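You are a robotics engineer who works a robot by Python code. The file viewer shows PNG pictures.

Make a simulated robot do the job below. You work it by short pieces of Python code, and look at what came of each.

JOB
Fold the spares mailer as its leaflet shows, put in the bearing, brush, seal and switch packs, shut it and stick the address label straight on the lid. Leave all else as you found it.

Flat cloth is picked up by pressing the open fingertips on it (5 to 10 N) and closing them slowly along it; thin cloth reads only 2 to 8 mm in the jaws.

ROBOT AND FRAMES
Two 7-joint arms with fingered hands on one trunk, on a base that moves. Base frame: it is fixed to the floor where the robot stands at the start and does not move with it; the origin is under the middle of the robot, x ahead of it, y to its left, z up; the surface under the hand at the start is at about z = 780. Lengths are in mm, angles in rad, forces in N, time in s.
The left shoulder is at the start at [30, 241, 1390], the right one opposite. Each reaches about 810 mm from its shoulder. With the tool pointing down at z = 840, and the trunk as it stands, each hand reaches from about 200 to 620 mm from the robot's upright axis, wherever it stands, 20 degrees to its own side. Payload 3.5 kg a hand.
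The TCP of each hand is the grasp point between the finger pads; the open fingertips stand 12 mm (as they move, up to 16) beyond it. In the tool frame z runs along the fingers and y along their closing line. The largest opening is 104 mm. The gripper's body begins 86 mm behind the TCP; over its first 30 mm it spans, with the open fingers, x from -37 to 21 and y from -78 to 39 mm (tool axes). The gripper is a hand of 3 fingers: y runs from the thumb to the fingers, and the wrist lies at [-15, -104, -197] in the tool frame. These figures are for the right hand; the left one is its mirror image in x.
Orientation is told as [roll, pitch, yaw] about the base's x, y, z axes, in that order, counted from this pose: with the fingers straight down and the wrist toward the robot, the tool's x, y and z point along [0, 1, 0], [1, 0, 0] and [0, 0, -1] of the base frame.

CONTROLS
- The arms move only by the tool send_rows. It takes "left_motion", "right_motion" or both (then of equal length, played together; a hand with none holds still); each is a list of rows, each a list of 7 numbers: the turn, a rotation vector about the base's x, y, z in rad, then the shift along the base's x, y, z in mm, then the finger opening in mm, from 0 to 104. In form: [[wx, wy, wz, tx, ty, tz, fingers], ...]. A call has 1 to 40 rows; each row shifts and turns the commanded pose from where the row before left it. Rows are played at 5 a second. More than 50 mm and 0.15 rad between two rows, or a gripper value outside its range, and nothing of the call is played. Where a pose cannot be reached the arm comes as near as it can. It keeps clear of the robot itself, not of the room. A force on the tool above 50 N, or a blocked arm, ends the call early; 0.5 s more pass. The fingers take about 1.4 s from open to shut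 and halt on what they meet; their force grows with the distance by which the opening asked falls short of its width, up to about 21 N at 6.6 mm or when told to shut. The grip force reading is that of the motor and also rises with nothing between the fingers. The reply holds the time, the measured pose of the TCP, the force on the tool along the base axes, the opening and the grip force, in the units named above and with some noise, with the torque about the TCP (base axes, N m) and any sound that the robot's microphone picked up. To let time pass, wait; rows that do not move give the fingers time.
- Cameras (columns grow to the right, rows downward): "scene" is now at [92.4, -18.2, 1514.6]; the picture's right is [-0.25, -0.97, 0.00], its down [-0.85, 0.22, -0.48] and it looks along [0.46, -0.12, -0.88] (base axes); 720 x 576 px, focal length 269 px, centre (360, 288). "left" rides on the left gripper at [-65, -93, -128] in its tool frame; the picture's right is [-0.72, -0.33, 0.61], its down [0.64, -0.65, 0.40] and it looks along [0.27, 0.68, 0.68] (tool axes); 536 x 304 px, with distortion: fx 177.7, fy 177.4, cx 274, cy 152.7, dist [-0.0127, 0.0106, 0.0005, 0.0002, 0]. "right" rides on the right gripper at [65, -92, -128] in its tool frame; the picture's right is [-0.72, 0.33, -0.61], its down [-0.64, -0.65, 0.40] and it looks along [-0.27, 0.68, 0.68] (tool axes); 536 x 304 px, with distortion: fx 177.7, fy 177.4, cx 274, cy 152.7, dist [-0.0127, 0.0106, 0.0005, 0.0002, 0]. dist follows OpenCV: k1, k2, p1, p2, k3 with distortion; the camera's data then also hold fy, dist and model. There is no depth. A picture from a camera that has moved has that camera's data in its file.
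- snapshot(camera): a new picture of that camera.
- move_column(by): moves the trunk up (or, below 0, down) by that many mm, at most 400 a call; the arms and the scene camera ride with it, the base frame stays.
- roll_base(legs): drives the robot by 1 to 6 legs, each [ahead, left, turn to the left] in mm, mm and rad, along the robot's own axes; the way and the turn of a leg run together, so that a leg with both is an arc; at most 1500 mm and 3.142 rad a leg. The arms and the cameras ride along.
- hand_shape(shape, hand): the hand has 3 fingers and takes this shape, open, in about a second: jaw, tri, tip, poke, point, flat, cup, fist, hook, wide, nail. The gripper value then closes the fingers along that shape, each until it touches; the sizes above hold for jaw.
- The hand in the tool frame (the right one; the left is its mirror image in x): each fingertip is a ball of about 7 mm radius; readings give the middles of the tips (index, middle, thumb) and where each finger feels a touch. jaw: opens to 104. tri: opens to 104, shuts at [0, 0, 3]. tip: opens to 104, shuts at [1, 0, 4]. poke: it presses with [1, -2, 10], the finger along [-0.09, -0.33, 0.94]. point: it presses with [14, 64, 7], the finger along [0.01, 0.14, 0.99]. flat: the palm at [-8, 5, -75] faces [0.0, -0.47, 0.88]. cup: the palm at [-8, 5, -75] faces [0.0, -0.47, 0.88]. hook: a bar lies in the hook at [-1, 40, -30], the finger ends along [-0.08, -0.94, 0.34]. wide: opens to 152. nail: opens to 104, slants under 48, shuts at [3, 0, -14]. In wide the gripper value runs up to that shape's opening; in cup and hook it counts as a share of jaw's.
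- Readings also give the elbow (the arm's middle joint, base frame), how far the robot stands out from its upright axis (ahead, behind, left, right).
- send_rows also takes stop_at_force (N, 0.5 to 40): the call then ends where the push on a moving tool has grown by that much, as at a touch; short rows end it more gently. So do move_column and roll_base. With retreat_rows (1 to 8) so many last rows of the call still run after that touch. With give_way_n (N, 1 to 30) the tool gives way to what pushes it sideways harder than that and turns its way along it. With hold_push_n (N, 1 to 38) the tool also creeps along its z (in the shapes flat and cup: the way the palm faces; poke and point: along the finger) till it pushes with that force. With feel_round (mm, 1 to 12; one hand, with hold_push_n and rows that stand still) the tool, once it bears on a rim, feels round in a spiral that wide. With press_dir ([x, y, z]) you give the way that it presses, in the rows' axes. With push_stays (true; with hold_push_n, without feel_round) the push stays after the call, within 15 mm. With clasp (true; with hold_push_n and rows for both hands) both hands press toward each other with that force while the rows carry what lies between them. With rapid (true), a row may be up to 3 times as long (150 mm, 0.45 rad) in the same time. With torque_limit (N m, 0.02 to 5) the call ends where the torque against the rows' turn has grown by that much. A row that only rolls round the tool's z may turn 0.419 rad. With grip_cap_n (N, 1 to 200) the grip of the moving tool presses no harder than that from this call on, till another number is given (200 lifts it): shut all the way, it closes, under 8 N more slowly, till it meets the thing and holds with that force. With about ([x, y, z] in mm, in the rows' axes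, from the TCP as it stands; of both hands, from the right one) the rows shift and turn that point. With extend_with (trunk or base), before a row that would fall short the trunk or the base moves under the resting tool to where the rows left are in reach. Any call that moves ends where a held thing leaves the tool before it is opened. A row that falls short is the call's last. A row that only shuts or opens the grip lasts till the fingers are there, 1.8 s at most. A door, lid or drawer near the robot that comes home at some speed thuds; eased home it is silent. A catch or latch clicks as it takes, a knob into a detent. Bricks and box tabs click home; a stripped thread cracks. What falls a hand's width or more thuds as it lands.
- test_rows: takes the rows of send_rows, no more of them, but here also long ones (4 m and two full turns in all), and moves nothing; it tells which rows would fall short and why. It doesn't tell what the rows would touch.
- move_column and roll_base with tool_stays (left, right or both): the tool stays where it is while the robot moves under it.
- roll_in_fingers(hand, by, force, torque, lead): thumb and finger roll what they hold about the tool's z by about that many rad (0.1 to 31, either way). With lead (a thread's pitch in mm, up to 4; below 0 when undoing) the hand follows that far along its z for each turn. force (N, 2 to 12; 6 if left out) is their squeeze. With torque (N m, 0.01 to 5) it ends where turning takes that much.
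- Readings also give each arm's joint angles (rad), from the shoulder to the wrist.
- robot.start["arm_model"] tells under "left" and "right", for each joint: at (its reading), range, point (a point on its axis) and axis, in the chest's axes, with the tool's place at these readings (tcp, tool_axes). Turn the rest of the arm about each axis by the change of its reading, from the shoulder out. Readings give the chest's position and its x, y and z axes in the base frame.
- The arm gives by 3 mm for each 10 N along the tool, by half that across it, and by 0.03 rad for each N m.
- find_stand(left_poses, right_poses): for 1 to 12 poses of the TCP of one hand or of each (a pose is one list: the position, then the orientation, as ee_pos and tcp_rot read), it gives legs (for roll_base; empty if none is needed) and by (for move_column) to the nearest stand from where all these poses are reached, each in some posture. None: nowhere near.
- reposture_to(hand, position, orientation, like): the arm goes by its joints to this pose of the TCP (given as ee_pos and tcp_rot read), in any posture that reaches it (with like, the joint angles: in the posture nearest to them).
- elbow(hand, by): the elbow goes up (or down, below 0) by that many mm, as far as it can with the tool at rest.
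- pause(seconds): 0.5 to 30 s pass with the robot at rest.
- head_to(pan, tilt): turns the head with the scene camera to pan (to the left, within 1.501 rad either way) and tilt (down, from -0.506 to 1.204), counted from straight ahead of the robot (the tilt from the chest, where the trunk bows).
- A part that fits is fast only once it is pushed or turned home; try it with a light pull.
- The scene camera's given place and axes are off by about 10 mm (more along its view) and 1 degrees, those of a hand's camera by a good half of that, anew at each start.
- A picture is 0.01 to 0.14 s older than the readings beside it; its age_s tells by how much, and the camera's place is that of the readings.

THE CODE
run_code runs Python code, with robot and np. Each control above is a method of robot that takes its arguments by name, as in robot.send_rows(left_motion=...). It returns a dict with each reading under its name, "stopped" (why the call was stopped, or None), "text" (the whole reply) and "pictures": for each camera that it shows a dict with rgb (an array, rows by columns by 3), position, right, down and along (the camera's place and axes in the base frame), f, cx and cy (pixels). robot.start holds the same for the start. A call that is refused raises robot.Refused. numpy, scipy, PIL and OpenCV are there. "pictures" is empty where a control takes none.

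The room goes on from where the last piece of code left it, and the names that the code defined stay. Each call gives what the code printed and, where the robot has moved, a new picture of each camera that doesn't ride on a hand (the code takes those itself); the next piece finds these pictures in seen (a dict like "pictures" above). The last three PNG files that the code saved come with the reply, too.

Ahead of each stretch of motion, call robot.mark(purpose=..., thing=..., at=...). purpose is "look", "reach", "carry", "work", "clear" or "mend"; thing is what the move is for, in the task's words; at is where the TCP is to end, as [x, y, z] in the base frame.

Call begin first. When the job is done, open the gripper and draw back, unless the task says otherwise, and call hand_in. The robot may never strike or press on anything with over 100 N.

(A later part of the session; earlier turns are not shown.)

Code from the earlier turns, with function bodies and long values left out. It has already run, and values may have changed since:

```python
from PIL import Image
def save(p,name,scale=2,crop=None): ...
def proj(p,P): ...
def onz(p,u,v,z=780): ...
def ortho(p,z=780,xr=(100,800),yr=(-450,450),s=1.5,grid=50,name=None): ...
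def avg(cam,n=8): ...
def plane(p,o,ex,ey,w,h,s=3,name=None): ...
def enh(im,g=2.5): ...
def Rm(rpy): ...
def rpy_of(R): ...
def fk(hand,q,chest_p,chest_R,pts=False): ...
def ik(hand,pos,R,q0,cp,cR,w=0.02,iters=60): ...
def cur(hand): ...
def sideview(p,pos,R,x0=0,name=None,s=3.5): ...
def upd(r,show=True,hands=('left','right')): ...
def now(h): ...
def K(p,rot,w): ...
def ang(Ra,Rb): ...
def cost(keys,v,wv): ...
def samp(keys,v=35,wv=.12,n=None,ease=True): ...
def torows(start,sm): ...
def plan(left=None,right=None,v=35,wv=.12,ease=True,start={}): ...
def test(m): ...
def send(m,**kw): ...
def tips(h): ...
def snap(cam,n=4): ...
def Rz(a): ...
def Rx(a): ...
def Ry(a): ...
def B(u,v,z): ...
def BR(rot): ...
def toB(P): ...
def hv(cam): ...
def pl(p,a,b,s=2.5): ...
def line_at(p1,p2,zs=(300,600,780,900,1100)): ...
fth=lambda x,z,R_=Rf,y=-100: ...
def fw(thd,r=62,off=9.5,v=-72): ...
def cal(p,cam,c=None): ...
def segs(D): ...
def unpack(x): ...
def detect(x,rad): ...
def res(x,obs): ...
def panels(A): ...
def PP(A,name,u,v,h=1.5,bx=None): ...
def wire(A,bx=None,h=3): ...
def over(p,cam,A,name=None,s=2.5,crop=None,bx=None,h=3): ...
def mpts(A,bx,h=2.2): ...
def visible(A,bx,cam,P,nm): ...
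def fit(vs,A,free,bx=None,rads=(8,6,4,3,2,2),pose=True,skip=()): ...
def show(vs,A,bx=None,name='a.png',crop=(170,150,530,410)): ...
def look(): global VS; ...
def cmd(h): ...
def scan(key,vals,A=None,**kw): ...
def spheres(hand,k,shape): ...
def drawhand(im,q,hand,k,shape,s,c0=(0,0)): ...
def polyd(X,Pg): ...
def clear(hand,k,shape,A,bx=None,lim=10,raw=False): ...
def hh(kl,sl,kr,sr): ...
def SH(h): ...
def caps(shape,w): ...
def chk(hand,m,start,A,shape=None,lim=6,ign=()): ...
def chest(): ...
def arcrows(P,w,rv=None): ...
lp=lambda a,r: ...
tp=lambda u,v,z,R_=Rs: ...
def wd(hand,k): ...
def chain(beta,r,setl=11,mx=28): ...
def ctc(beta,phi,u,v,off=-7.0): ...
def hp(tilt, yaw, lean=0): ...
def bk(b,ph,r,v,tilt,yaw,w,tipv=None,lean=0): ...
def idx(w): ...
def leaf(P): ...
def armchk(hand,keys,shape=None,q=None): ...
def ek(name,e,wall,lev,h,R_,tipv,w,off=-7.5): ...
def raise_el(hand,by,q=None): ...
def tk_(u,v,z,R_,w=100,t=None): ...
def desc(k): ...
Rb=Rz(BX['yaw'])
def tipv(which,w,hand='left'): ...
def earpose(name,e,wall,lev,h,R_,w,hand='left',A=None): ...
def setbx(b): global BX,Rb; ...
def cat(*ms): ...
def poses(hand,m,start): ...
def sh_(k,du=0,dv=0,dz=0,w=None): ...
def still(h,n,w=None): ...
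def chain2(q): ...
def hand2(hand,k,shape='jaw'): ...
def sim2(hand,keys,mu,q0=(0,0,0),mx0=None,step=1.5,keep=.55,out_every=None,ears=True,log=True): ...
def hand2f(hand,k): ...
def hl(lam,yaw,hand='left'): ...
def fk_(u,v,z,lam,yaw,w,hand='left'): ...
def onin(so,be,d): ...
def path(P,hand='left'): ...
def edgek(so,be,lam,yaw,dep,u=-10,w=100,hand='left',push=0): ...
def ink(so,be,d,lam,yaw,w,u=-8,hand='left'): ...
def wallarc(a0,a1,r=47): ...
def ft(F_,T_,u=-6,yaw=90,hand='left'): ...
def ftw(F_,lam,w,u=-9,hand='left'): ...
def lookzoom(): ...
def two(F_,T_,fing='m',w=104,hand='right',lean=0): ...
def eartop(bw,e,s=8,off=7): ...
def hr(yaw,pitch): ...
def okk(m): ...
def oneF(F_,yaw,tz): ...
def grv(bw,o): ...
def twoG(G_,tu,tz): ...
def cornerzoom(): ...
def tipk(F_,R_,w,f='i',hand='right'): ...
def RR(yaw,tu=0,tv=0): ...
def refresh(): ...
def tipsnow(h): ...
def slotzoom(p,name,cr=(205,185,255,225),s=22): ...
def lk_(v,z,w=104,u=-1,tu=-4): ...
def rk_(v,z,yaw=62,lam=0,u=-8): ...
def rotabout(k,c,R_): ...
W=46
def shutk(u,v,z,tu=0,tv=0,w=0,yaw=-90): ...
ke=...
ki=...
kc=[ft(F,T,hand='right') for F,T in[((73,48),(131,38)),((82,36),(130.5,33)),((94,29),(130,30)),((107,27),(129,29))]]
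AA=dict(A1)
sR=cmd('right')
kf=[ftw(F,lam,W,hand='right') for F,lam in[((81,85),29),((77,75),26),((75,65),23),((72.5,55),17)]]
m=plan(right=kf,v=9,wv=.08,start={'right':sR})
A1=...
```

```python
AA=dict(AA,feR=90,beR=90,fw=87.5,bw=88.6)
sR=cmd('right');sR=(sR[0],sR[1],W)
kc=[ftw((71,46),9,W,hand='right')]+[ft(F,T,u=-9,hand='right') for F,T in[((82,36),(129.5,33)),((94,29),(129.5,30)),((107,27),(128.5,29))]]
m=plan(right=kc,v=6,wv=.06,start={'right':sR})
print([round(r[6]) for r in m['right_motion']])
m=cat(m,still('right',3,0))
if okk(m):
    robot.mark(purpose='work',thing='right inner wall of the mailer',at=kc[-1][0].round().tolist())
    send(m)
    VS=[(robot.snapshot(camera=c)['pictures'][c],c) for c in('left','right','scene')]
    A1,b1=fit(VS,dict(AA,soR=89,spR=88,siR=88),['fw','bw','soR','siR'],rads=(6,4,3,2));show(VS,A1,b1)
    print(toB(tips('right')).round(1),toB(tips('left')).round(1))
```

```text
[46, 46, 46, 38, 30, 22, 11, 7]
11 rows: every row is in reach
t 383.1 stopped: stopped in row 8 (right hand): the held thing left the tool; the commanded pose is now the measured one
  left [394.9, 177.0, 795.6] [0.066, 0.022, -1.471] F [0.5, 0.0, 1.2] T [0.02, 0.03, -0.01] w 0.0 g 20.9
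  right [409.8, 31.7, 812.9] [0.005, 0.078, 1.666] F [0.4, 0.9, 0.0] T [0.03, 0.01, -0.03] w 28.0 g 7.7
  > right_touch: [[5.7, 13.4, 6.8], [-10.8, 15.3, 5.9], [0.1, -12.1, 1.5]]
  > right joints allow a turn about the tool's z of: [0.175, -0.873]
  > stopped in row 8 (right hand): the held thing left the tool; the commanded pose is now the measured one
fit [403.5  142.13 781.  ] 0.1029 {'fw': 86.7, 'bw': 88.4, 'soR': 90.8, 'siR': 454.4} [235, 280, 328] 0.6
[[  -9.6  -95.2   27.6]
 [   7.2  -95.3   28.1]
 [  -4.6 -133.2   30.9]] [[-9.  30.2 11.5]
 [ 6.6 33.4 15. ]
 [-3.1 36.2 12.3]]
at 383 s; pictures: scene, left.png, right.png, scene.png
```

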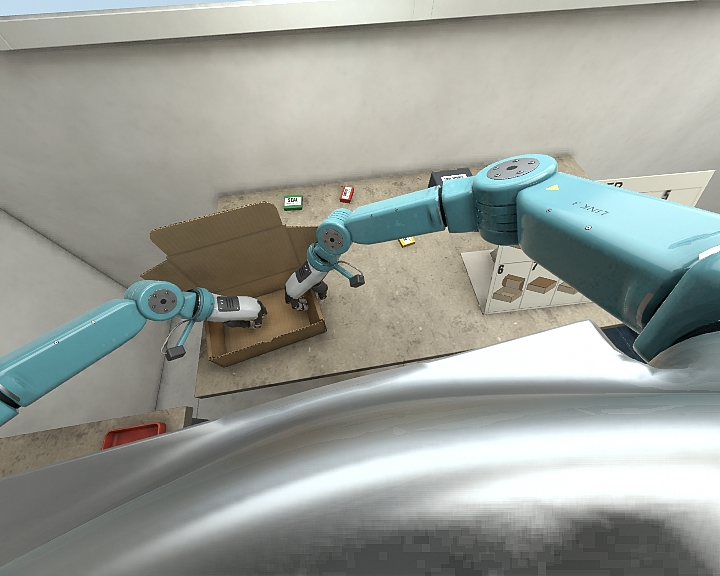

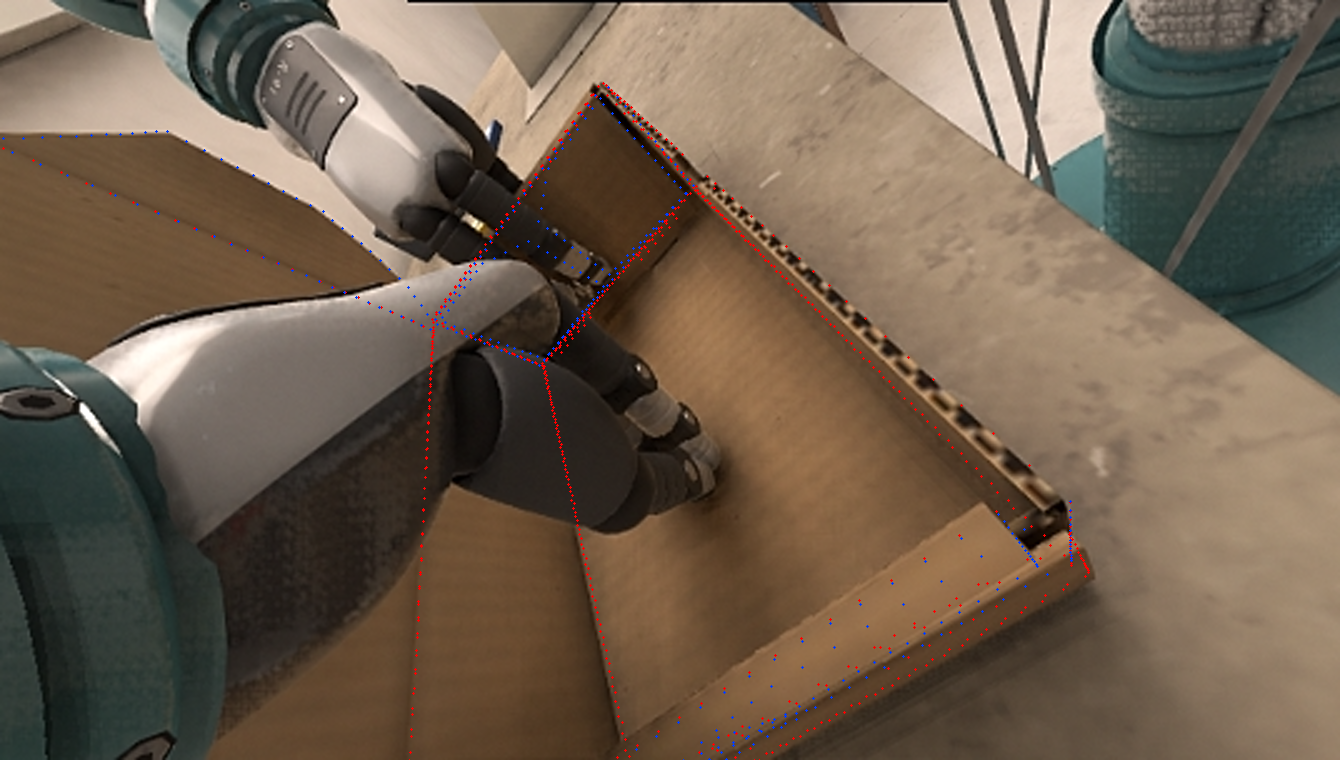

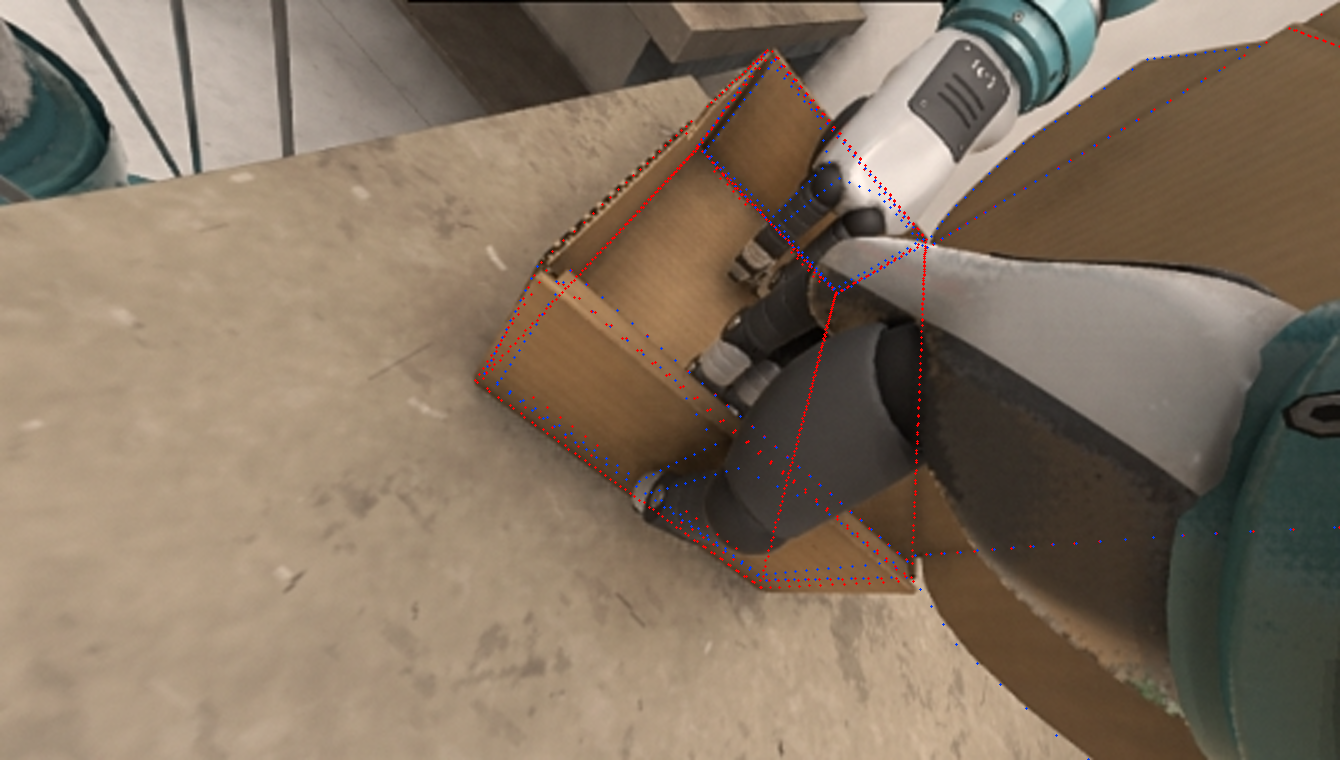

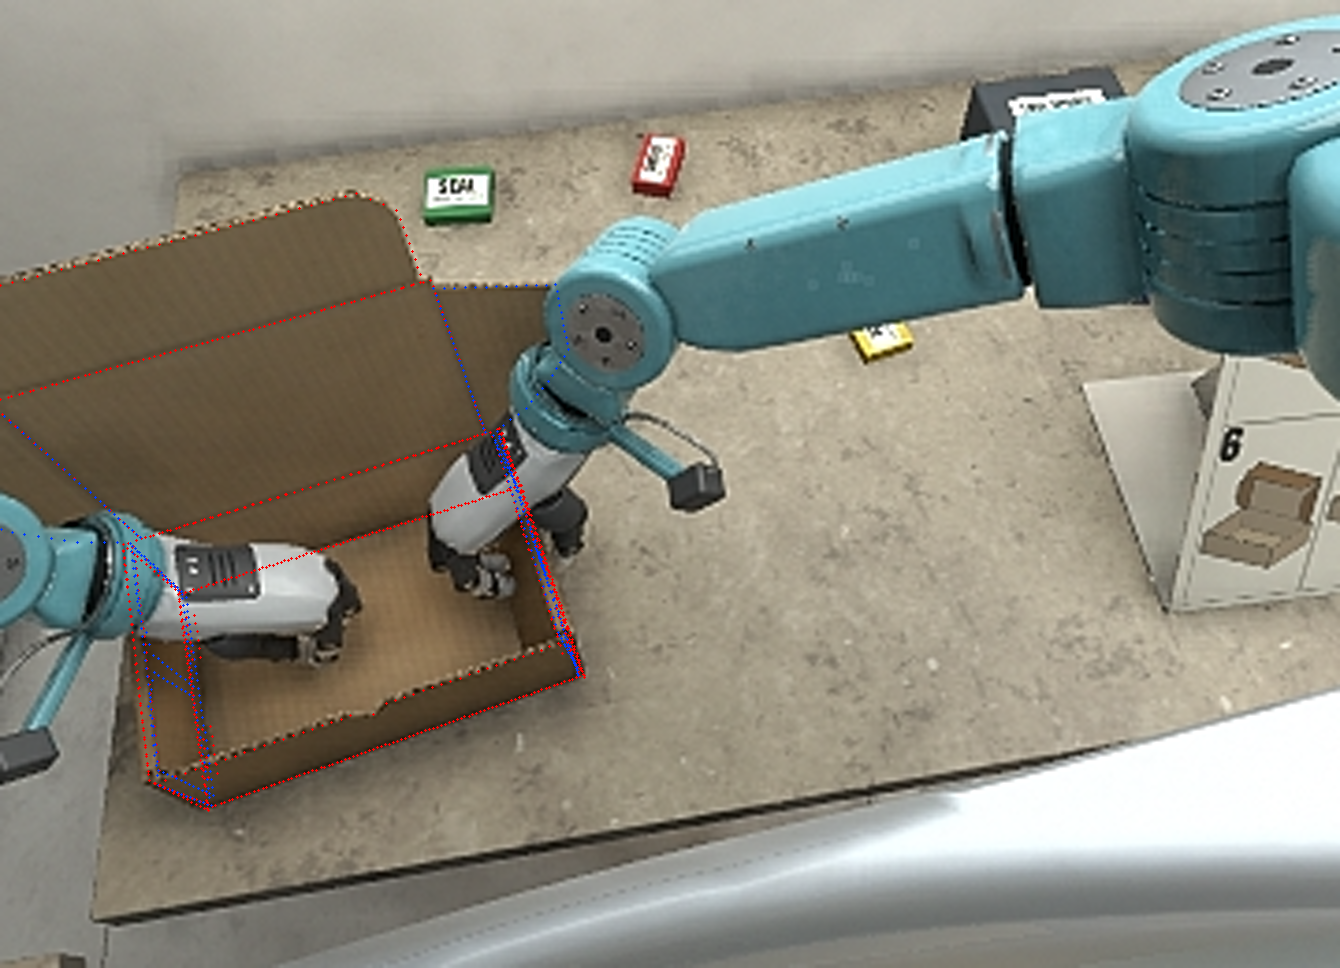

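```python
k=now('right');kk_=sh_(k,0,-5,-1,0)
m=cat({'right_motion':[[0,0,0,*((kk_[0]-k[0])/2),10],[0,0,0,*((kk_[0]-k[0])/2),0]]},still('right',1,0))
if okk(m):
    robot.mark(purpose='work',thing='right inner wall of the mailer',at=kk_[0].round().tolist())
    send(m)
    VS=look()
    A1,b1=fit(VS,dict(AA,soR=89,spR=88,siR=90),['fw','bw','soR'],bx=b1,rads=(6,4,3,2));show(VS,A1,b1)
    print(toB(tips('right')).round(1),toB(tips('left')).round(1))
```

```text
3 rows: every row is in reach
t 384.2 stopped: None
  left [394.6, 177.1, 795.6] [0.066, 0.022, -1.471] F [0.3, 0.5, 1.6] T [-0.01, 0.04, 0.0] w 0.0 g 20.8
  right [411.4, 27.6, 812.9] [0.005, 0.074, 1.666] F [0.0, 1.4, 2.1] T [0.12, 0.0, 0.02] w 22.8 g 16.1
  > right_touch: [[5.8, 14.1, 5.4], [-12.2, 14.5, 7.3], [-0.2, -11.5, 1.5]]
  > right joints allow a turn about the tool's z of: [0.175, -0.873]
fit [403.47 139.02 781.  ] 0.1046 {'fw': 86.7, 'bw': 88.3, 'soR': 91.1} [199, 281, 331] 0.64
[[  -8.9 -101.2   26.2]
 [   7.4 -100.2   27. ]
 [  -3.  -136.    31.5]] [[-9.4 31.8 10.1]
 [ 6.3 33.5 15. ]
 [-3.4 36.4 12.3]]
at 384 s; pictures: scene, left.png, right.png, scene.png
```

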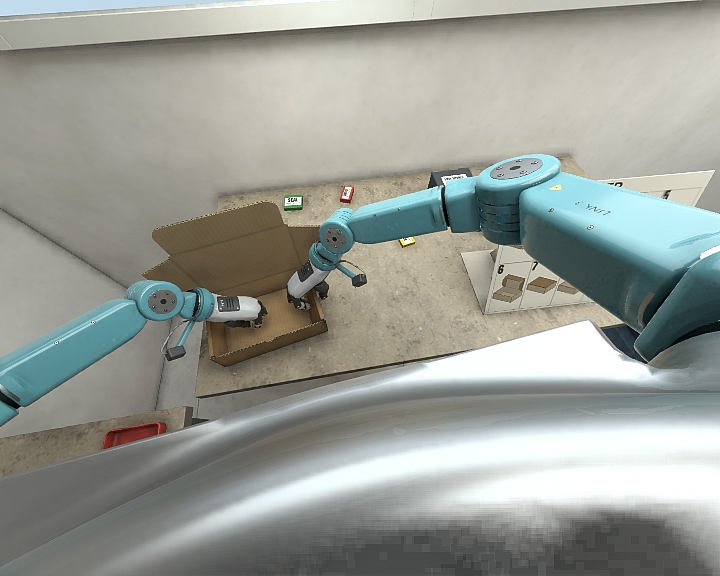

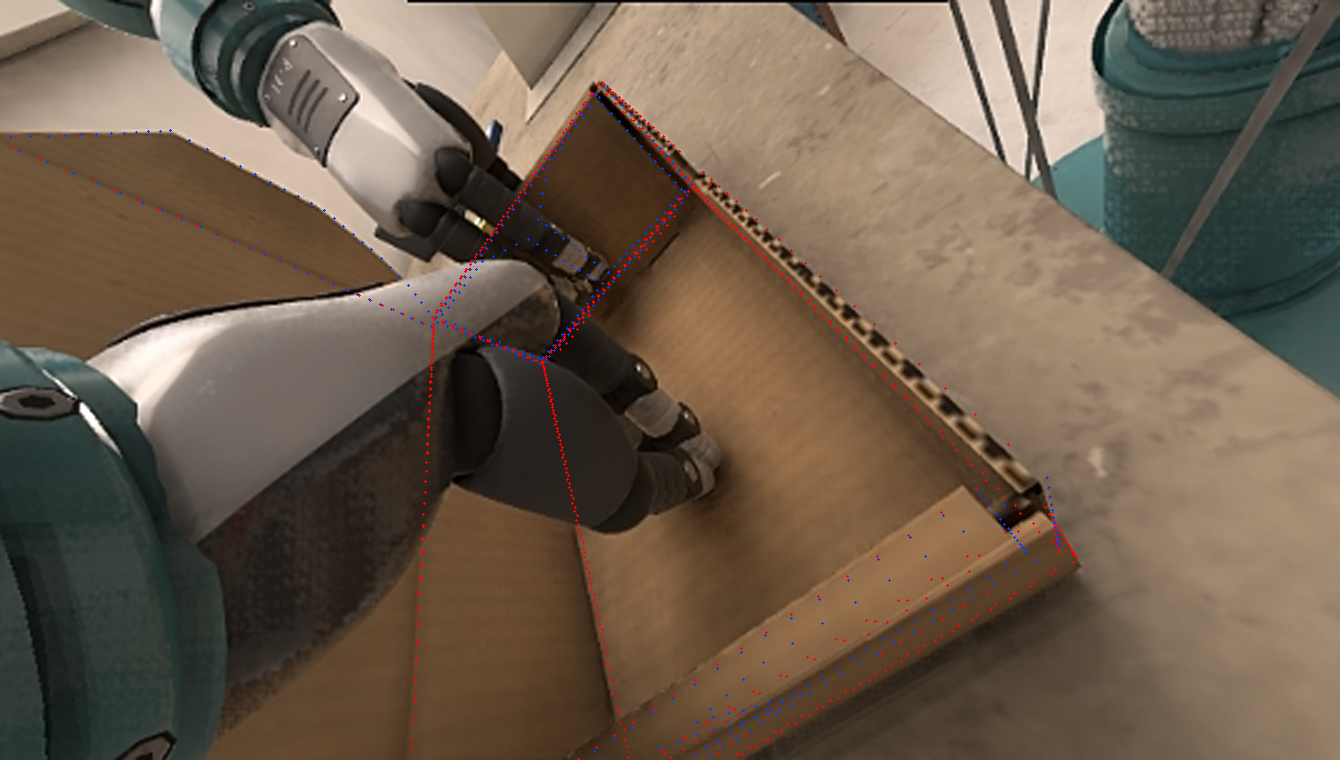

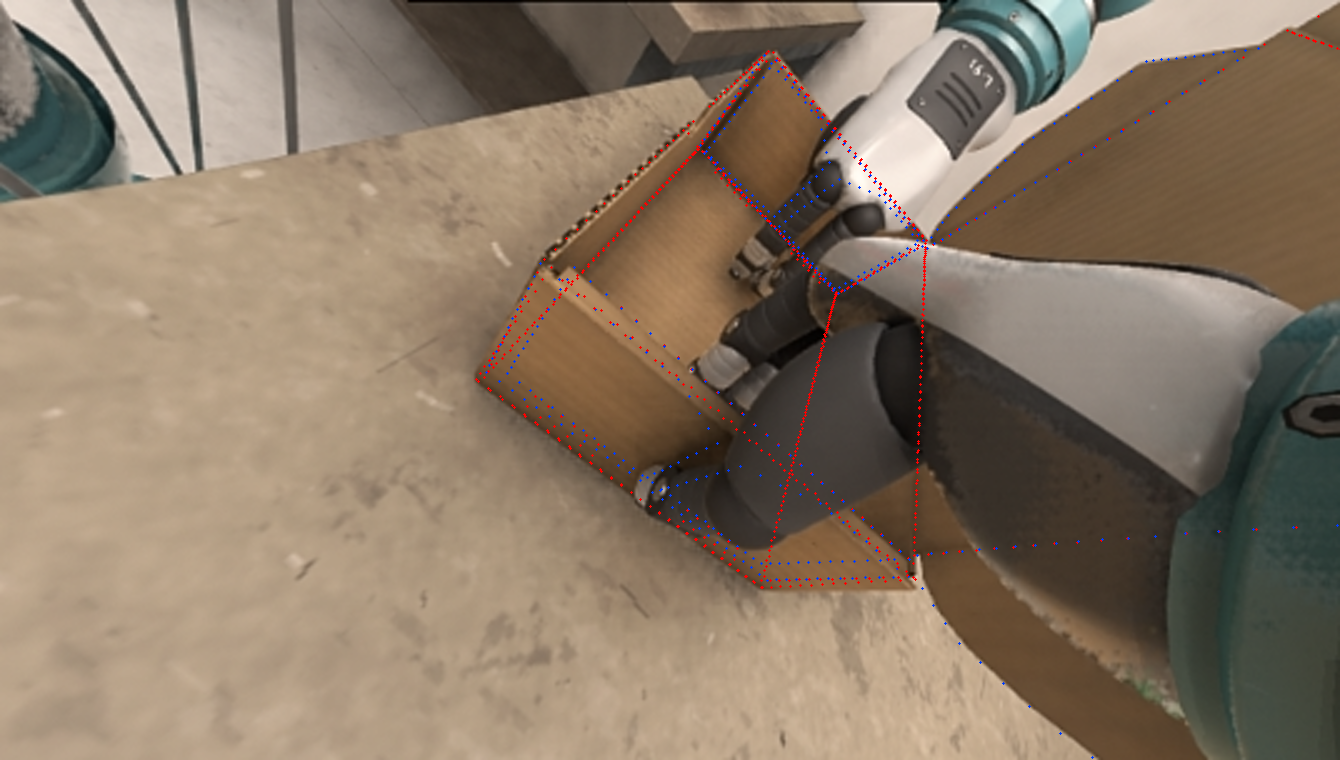

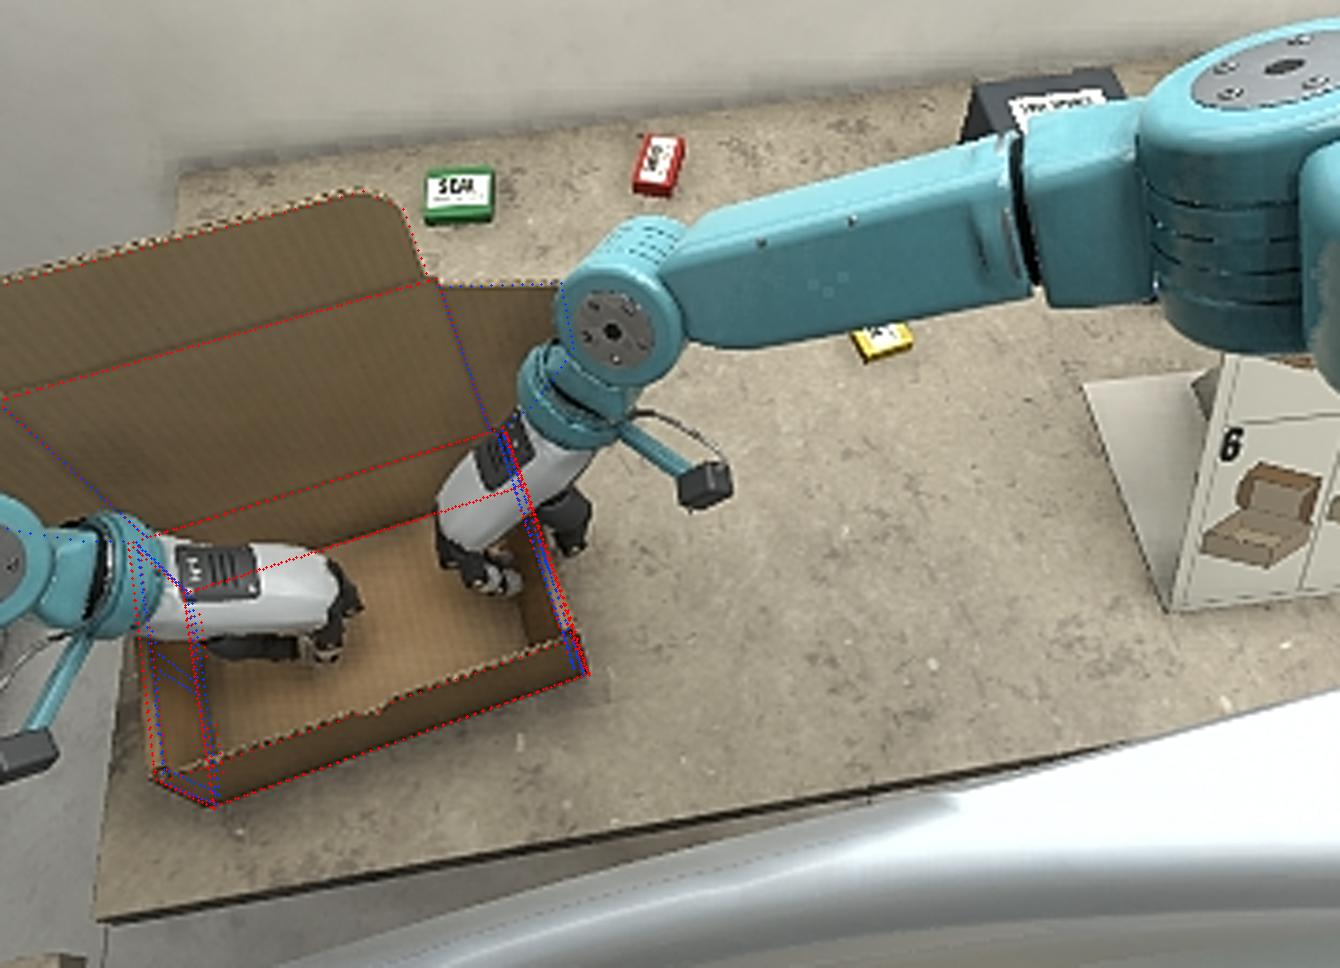

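```python
setbx(b1);AA=dict(A1)
pl=VS[0][0];pr=VS[1][0]
slotzoom(pl,'zl.png',cr=(195,25,305,135),s=10)
slotzoom(pr,'zr.png',cr=(190,85,300,175),s=11)
im=over(pl,'left',dict(AA,soR=90,spR=85,siR=81),s=10,crop=(195,25,305,135),h=3);Image.fromarray(im).save('zo.png')
print(toB(tips('right')).round(1))
```

```text
[[  -9.8  -94.    26.2]
 [   6.5  -93.1   27. ]
 [  -4.  -128.9   31.5]]
at 384 s; pictures: zl.png, zr.png, zo.png
```

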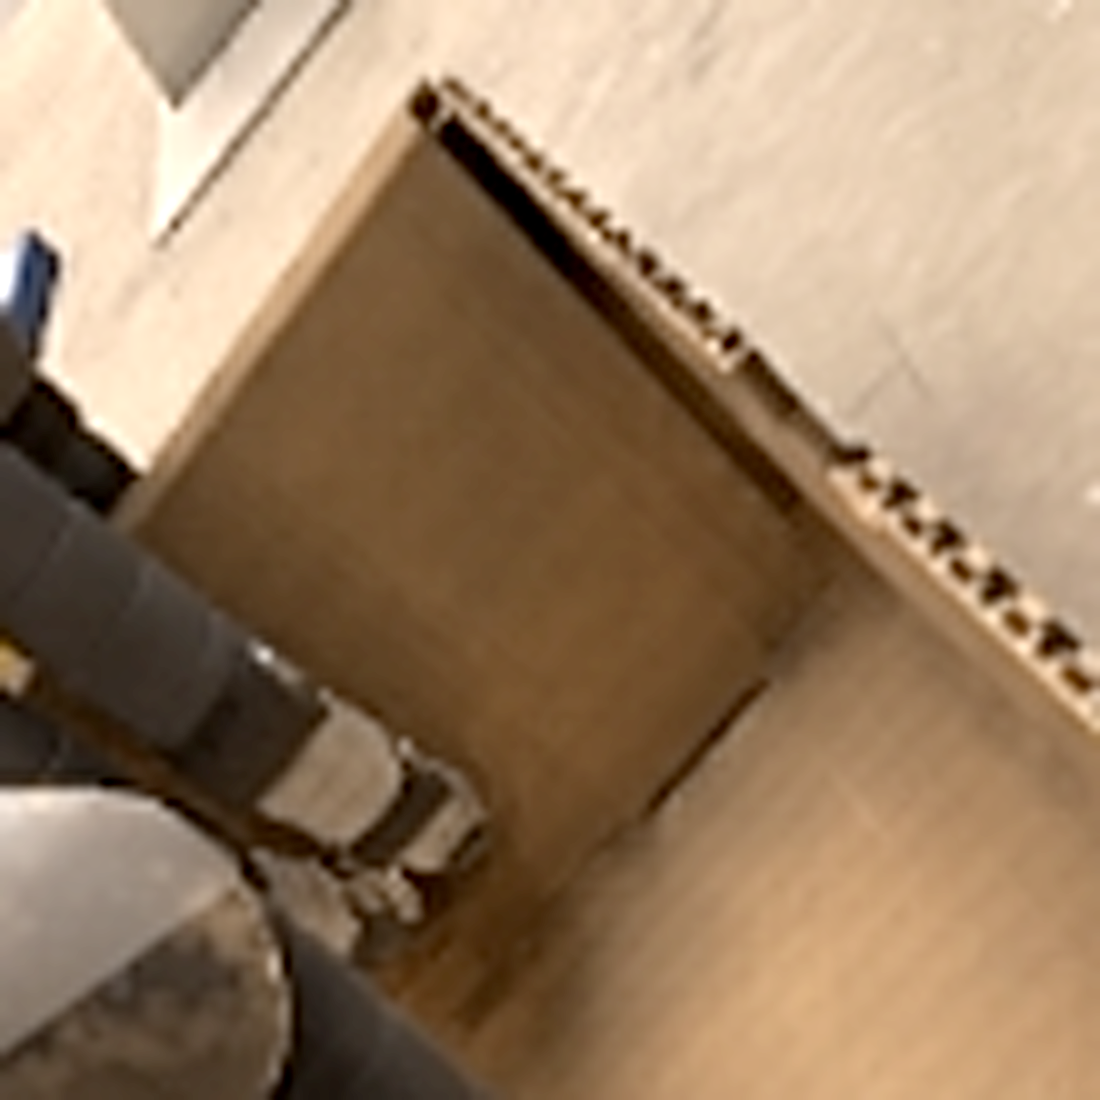

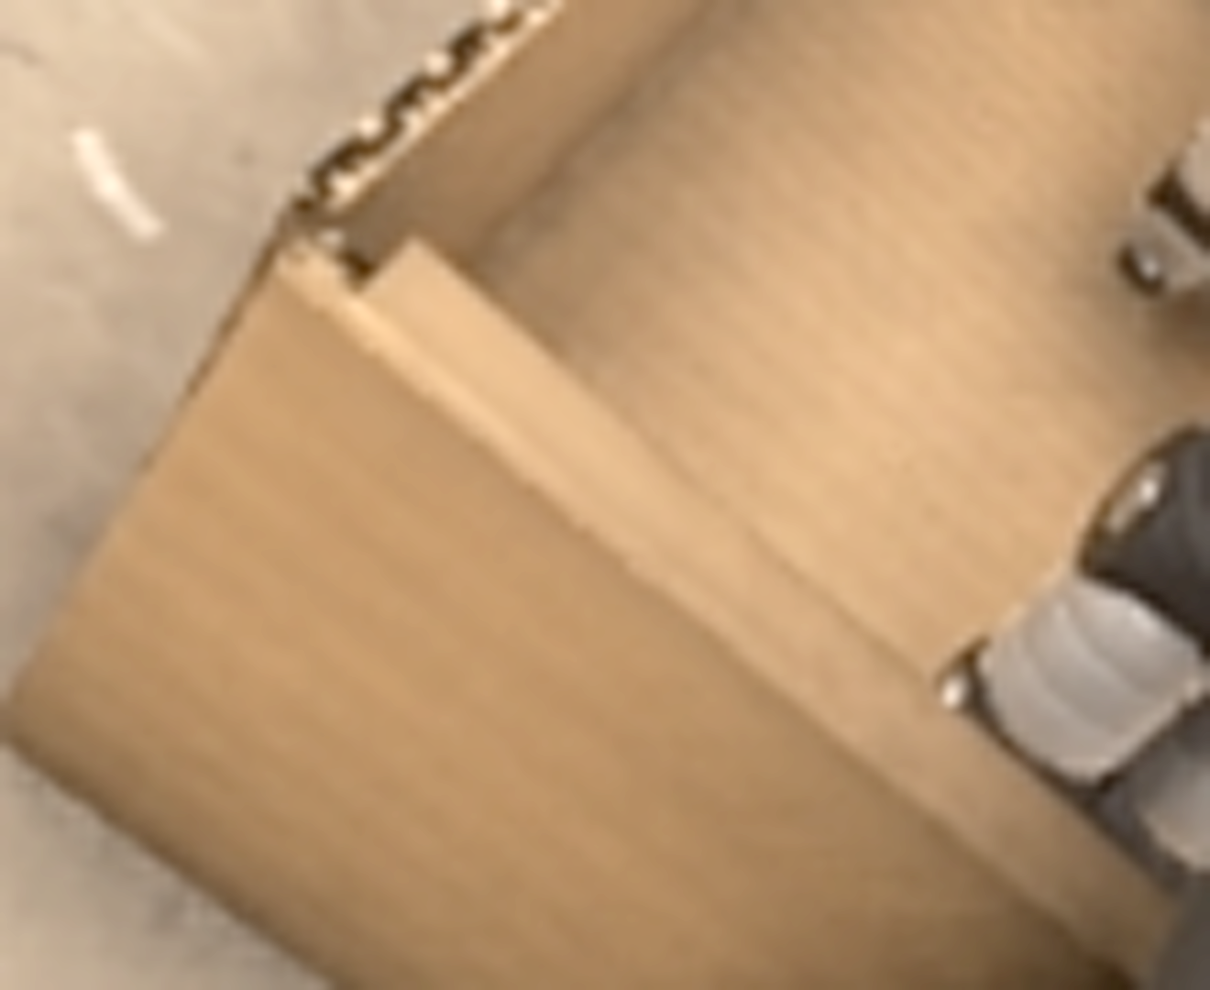

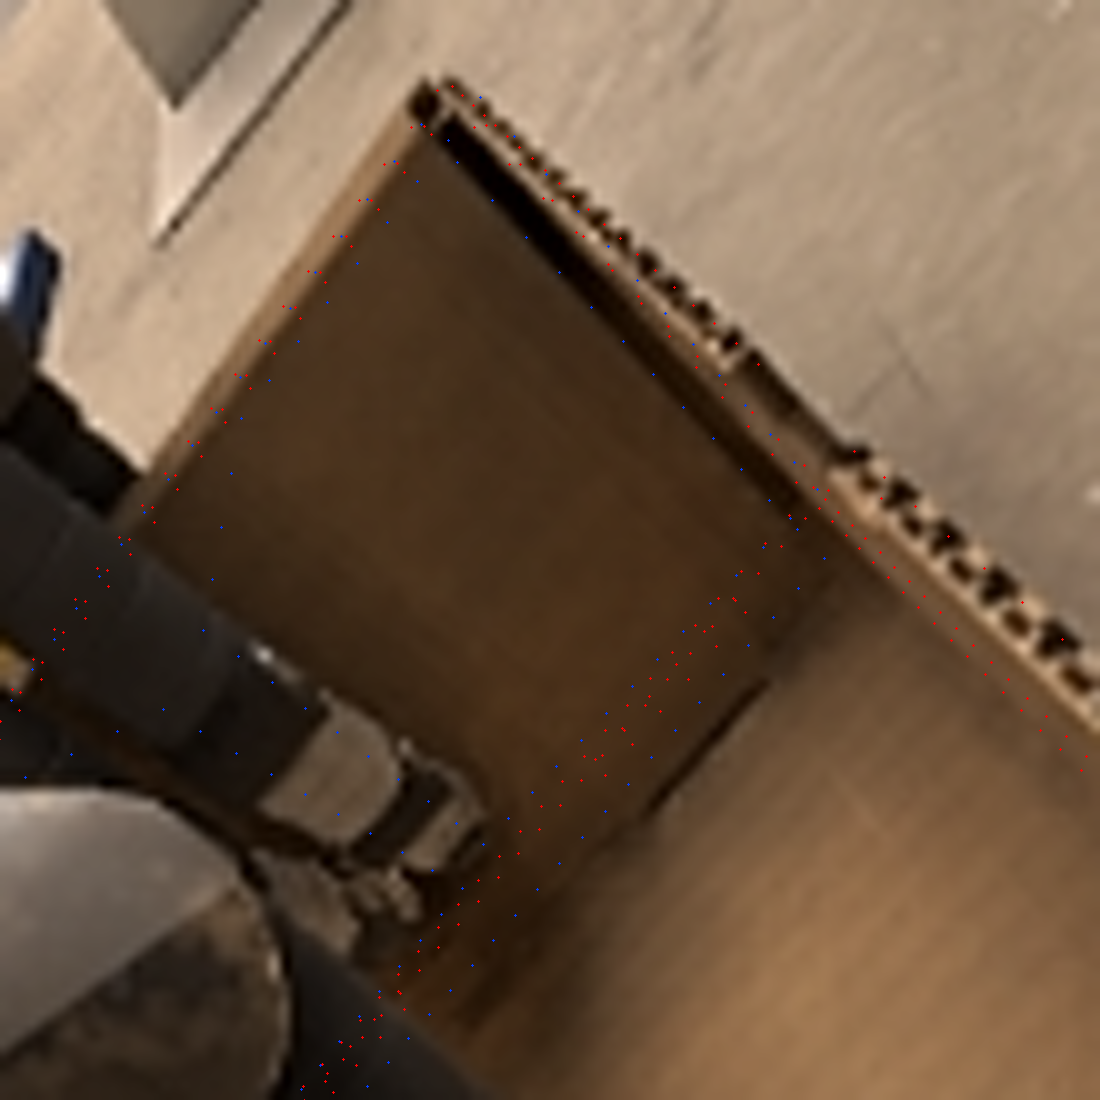

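```python
ql=cal(pl,'left');qr=cal(pr,'right')
for sp in(50,65,80,90,100,115,130):
    A_=dict(AA,soR=90,spR=sp,siR=166-sp)
    a=PP(A_,'spR',-73.5,-194.5,0);b=PP(A_,'spR',-73.5,-200.7,0)
    t0=PP(A_,'siR',-57,-274.2,0);t1=PP(A_,'siR',-25,-274.2,0)
    print(sp,'R',(proj(qr,b)-proj(qr,a)).round(1),proj(qr,a).round(1),'L',(proj(ql,b)-proj(ql,a)).round(1),proj(ql,b).round(1),'tab',proj(ql,t0).round(1),proj(ql,t1).round(1),toB(t0).round(1))
print('obs R',np.array([415-355,240-293])/11,np.array([355,293])/11+(190,85),'tab',np.array([765,680])/10+(195,25),np.array([648,812])/10+(195,25),'L corner',np.array([430,130])/10+(195,25))
for z in(3,5):print([toB(onz(ql,*p_,781+z)).round(1) for p_ in[(271.5,93),(259.8,106.2)]])
```

```text
50 R [ 6.6 -7.6] [223.8 113. ] L [-1.9 -1.8] [233.7  33.9] tab [270.6  88.3] [255.7 105.4] [-57.  -96.5   8.5]
65 R [ 6.4 -7.1] [224.2 112.6] L [-0.8 -0.8] [234.7  34.9] tab [271.4  89.1] [256.6 106.2] [-57.  -95.6   7.2]
80 R [ 5.8 -6.2] [224.6 112.1] L [0.3 0.4] [235.8  36. ] tab [272.3  89.9] [257.4 106.9] [-57.  -95.2   5.6]
90 R [ 5.2 -5.3] [224.8 111.9] L [1.1 1.1] [236.5  36.8] tab [272.8  90.4] [258.  107.3] [-57.  -95.1   4.5]
100 R [ 4.4 -4.3] [225.  111.7] L [1.8 1.8] [237.3  37.6] tab [273.2  90.8] [258.5 107.7] [-57.  -95.2   3.5]
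115 R [ 3.  -2.6] [225.3 111.4] L [2.7 2.7] [238.4  38.6] tab [273.8  91.3] [259.1 108.1] [-57.  -95.6   1.9]
130 R [ 1.5 -0.7] [225.4 111.3] L [3.5 3.5] [239.3  39.6] tab [274.2  91.6] [259.6 108.3] [-57.  -96.5   0.6]
obs R [ 5.45 -4.82] [222.27 111.64] tab [271.5  93. ] [259.8 106.2] L corner [238.  38.]
[array([-53.1, -95.6,   3. ]), array([-27.8, -95.8,   3. ])]
[array([-53.4, -92.3,   5. ]), array([-28.5, -92.6,   5. ])]
at 384 s; pictures: none, as the robot has not moved
```

```python
k=now('right');k=(k[0],k[1],0);T_=tips('right')[2]
k2=sh_(rotabout(k,T_,Rb@Rx(np.radians(11))@Rb.T),0,-2,0.5)
print(toB(k2[0]+k2[1]@(k[1].T@(tips('right')[0]-k[0]))).round(1))
ml={'left_motion':[[0,0,0,0,0,-3.5,0],[0,0,0,0,0,0,0]]}
mr=plan(right=[k2],v=3,wv=.04,start={'right':k})
m=cat(ml,mr,still('right',2,0))
if okk(m):
    robot.mark(purpose='work',thing='right inner wall of the mailer',at=k2[0].round().tolist())
    send(m)
    VS=look();pl=VS[0][0];pr=VS[1][0]
    slotzoom(pl,'zl.png',cr=(195,25,305,135),s=10);save(pr,'r.png',2.5)
    print(toB(tips('right')).round(1),toB(tips('left')).round(1))
```

```text
[ -9.8 -95.7  33.5]
10 rows: every row is in reach
t 386.3 stopped: None
  left [395.2, 176.5, 795.7] [0.066, 0.02, -1.471] F [-0.7, 1.2, 9.3] T [-0.04, 0.11, 0.0] w 0.0 g 21.1
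  right [410.8, 23.3, 814.1] [0.009, -0.11, 1.666] F [0.7, -3.1, -3.4] T [-0.08, -0.02, 0.0] w 10.9 g 21.6
  > left_mean force: [-1.1, 1.72, 9.49]
  > right_mean force: [0.39, -3.11, -3.78]
  > right_touch: [[5.2, 4.9, 2.8], [-11.2, 6.0, 3.5], [0.5, -3.7, 1.7]]
  > left joints allow a turn about the tool's z of: [2.793, -2.618]
  > right joints allow a turn about the tool's z of: [0.175, -1.047]
[[ -10.2 -105.1   31.6]
 [   7.1 -104.9   31.7]
 [  -5.  -124.4   31.5]] [[-8.9 39.2 11.3]
 [ 6.6 39.9 15.1]
 [-3.1 42.8 12.4]]
at 386 s; pictures: scene, zl.png, r.png
```

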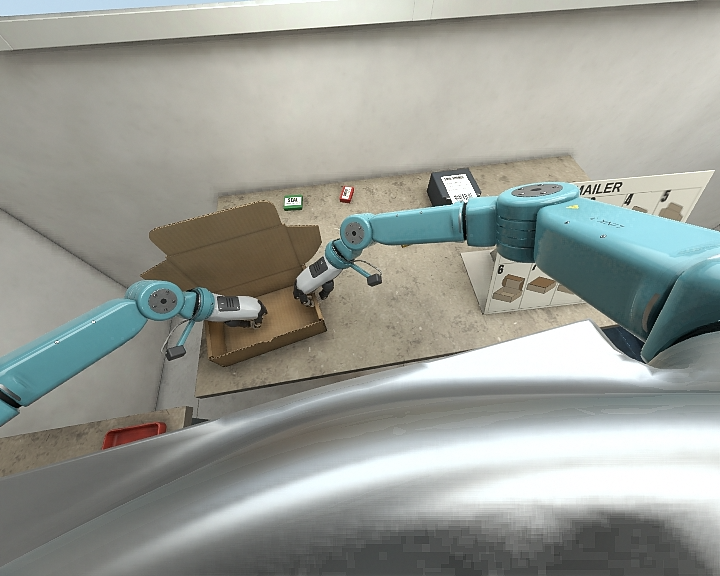

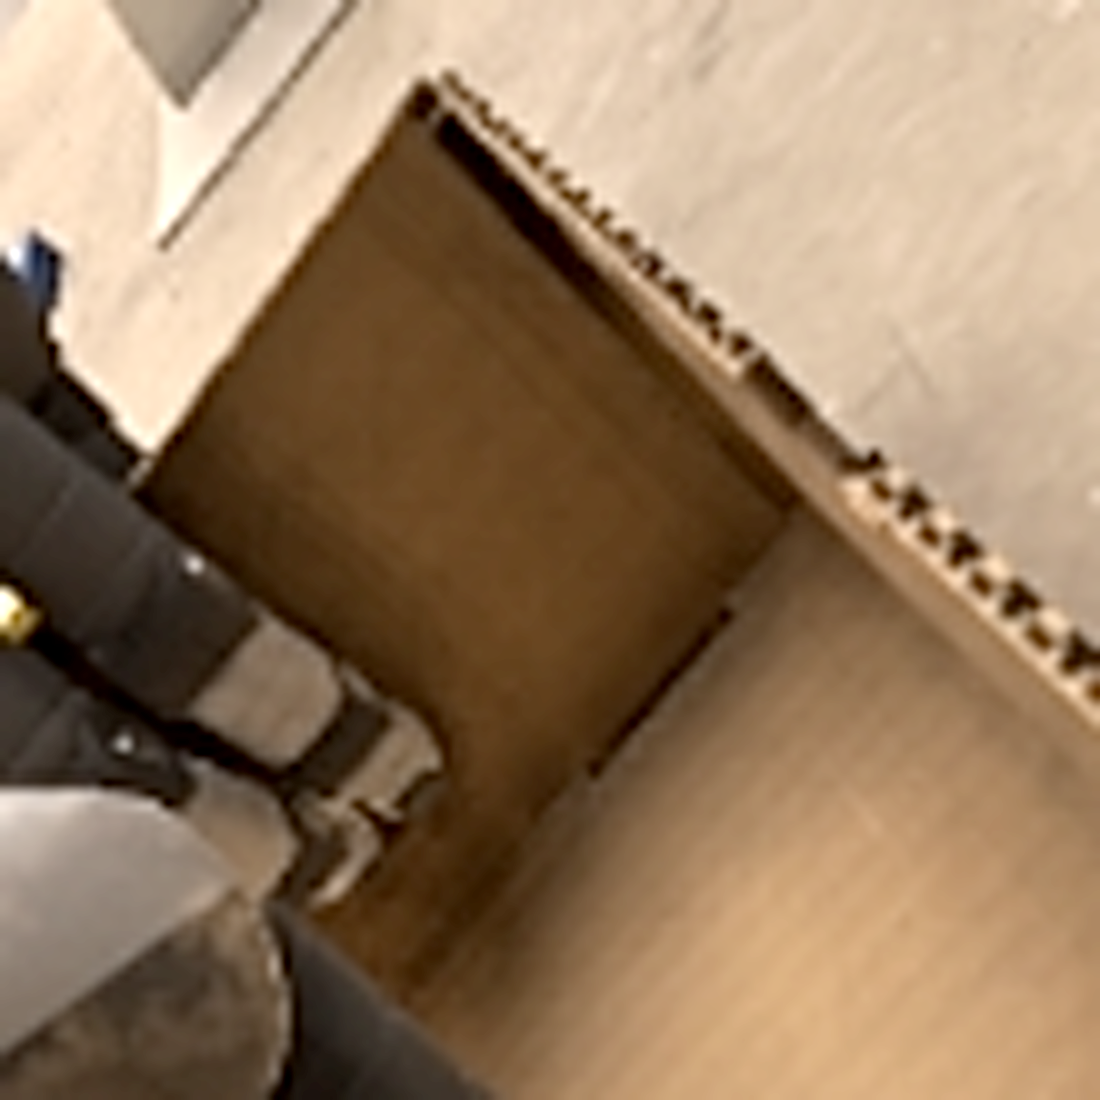

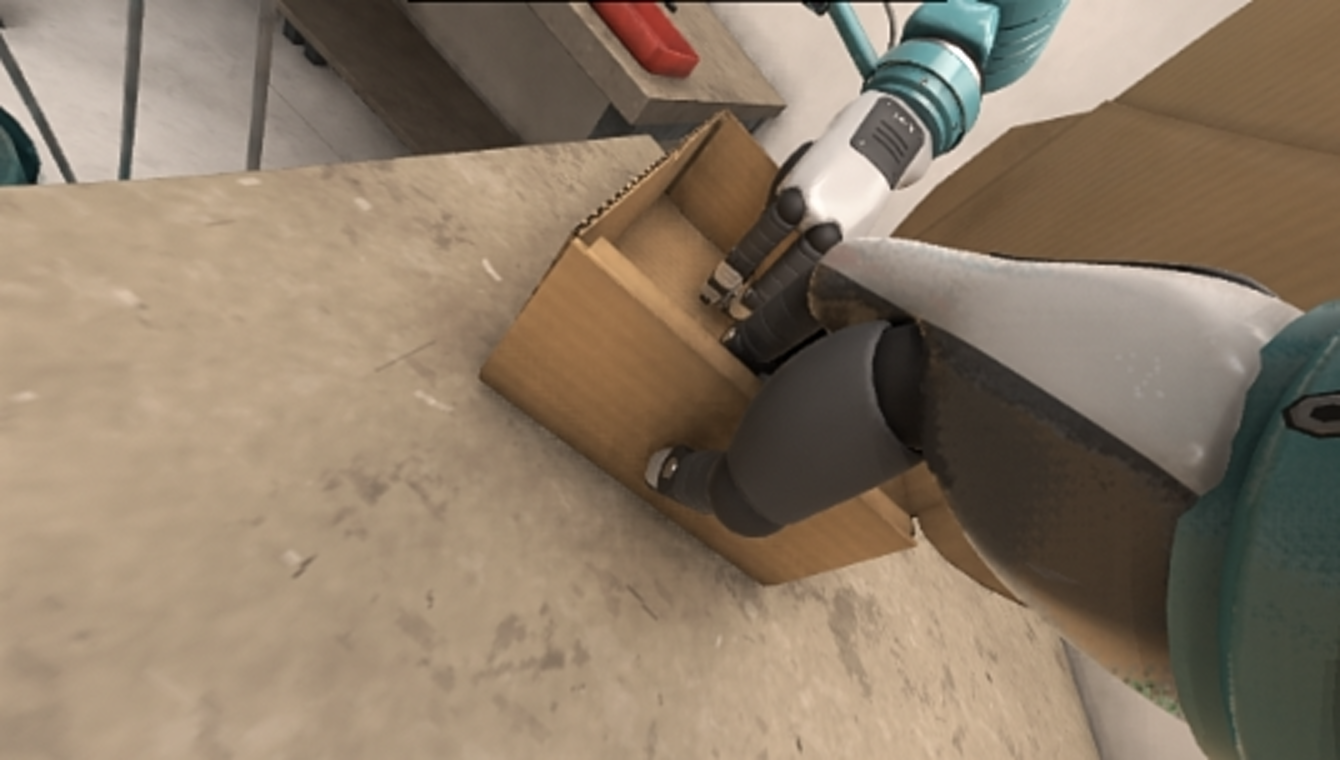

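```python
k=cmd('right');k=(k[0],k[1],0);T_=tips('right')[2]
k2=sh_(rotabout(k,T_,Rb@Rx(np.radians(-12))@Rb.T),0,0,-2.5)
mr=plan(right=[k2],v=3,wv=.05,start={'right':k})
m=cat(mr,still('right',2,0))
if okk(m):
    robot.mark(purpose='work',thing='tabs of the right inner wall',at=k2[0].round().tolist())
    send(m)
    VS=look();pl=VS[0][0];pr=VS[1][0]
    slotzoom(pl,'zl.png',cr=(195,25,305,135),s=10);save(pr,'r.png',2.5)
    print(toB(tips('right')).round(1),toB(tips('left')).round(1))
```

```text
8 rows: every row is in reach
t 388.0 stopped: None
  left [395.2, 176.6, 795.1] [0.067, 0.019, -1.472] F [-0.9, 1.3, 8.6] T [-0.02, 0.1, 0.03] w 0.0 g 20.6
  right [410.2, 24.8, 812.3] [0.003, 0.092, 1.671] F [0.3, -2.7, 4.1] T [0.04, 0.05, -0.01] w 10.7 g 20.8
  > left_mean force: [-0.05, 1.44, 8.18]
  > right_mean force: [-0.08, -3.19, 4.0]
  > right_touch: [[4.9, 4.9, 2.9], [-10.7, 4.8, 3.6], [0.4, -5.1, 1.3]]
  > right joints allow a turn about the tool's z of: [0.175, -0.873]
[[ -10.4 -106.    27.8]
 [   6.4 -105.5   28.5]
 [  -6.  -124.7   30.5]] [[-9.3 36.6 10.5]
 [ 6.6 40.  14.5]
 [-3.1 42.9 11.8]]
at 388 s; pictures: scene, zl.png, r.png
```

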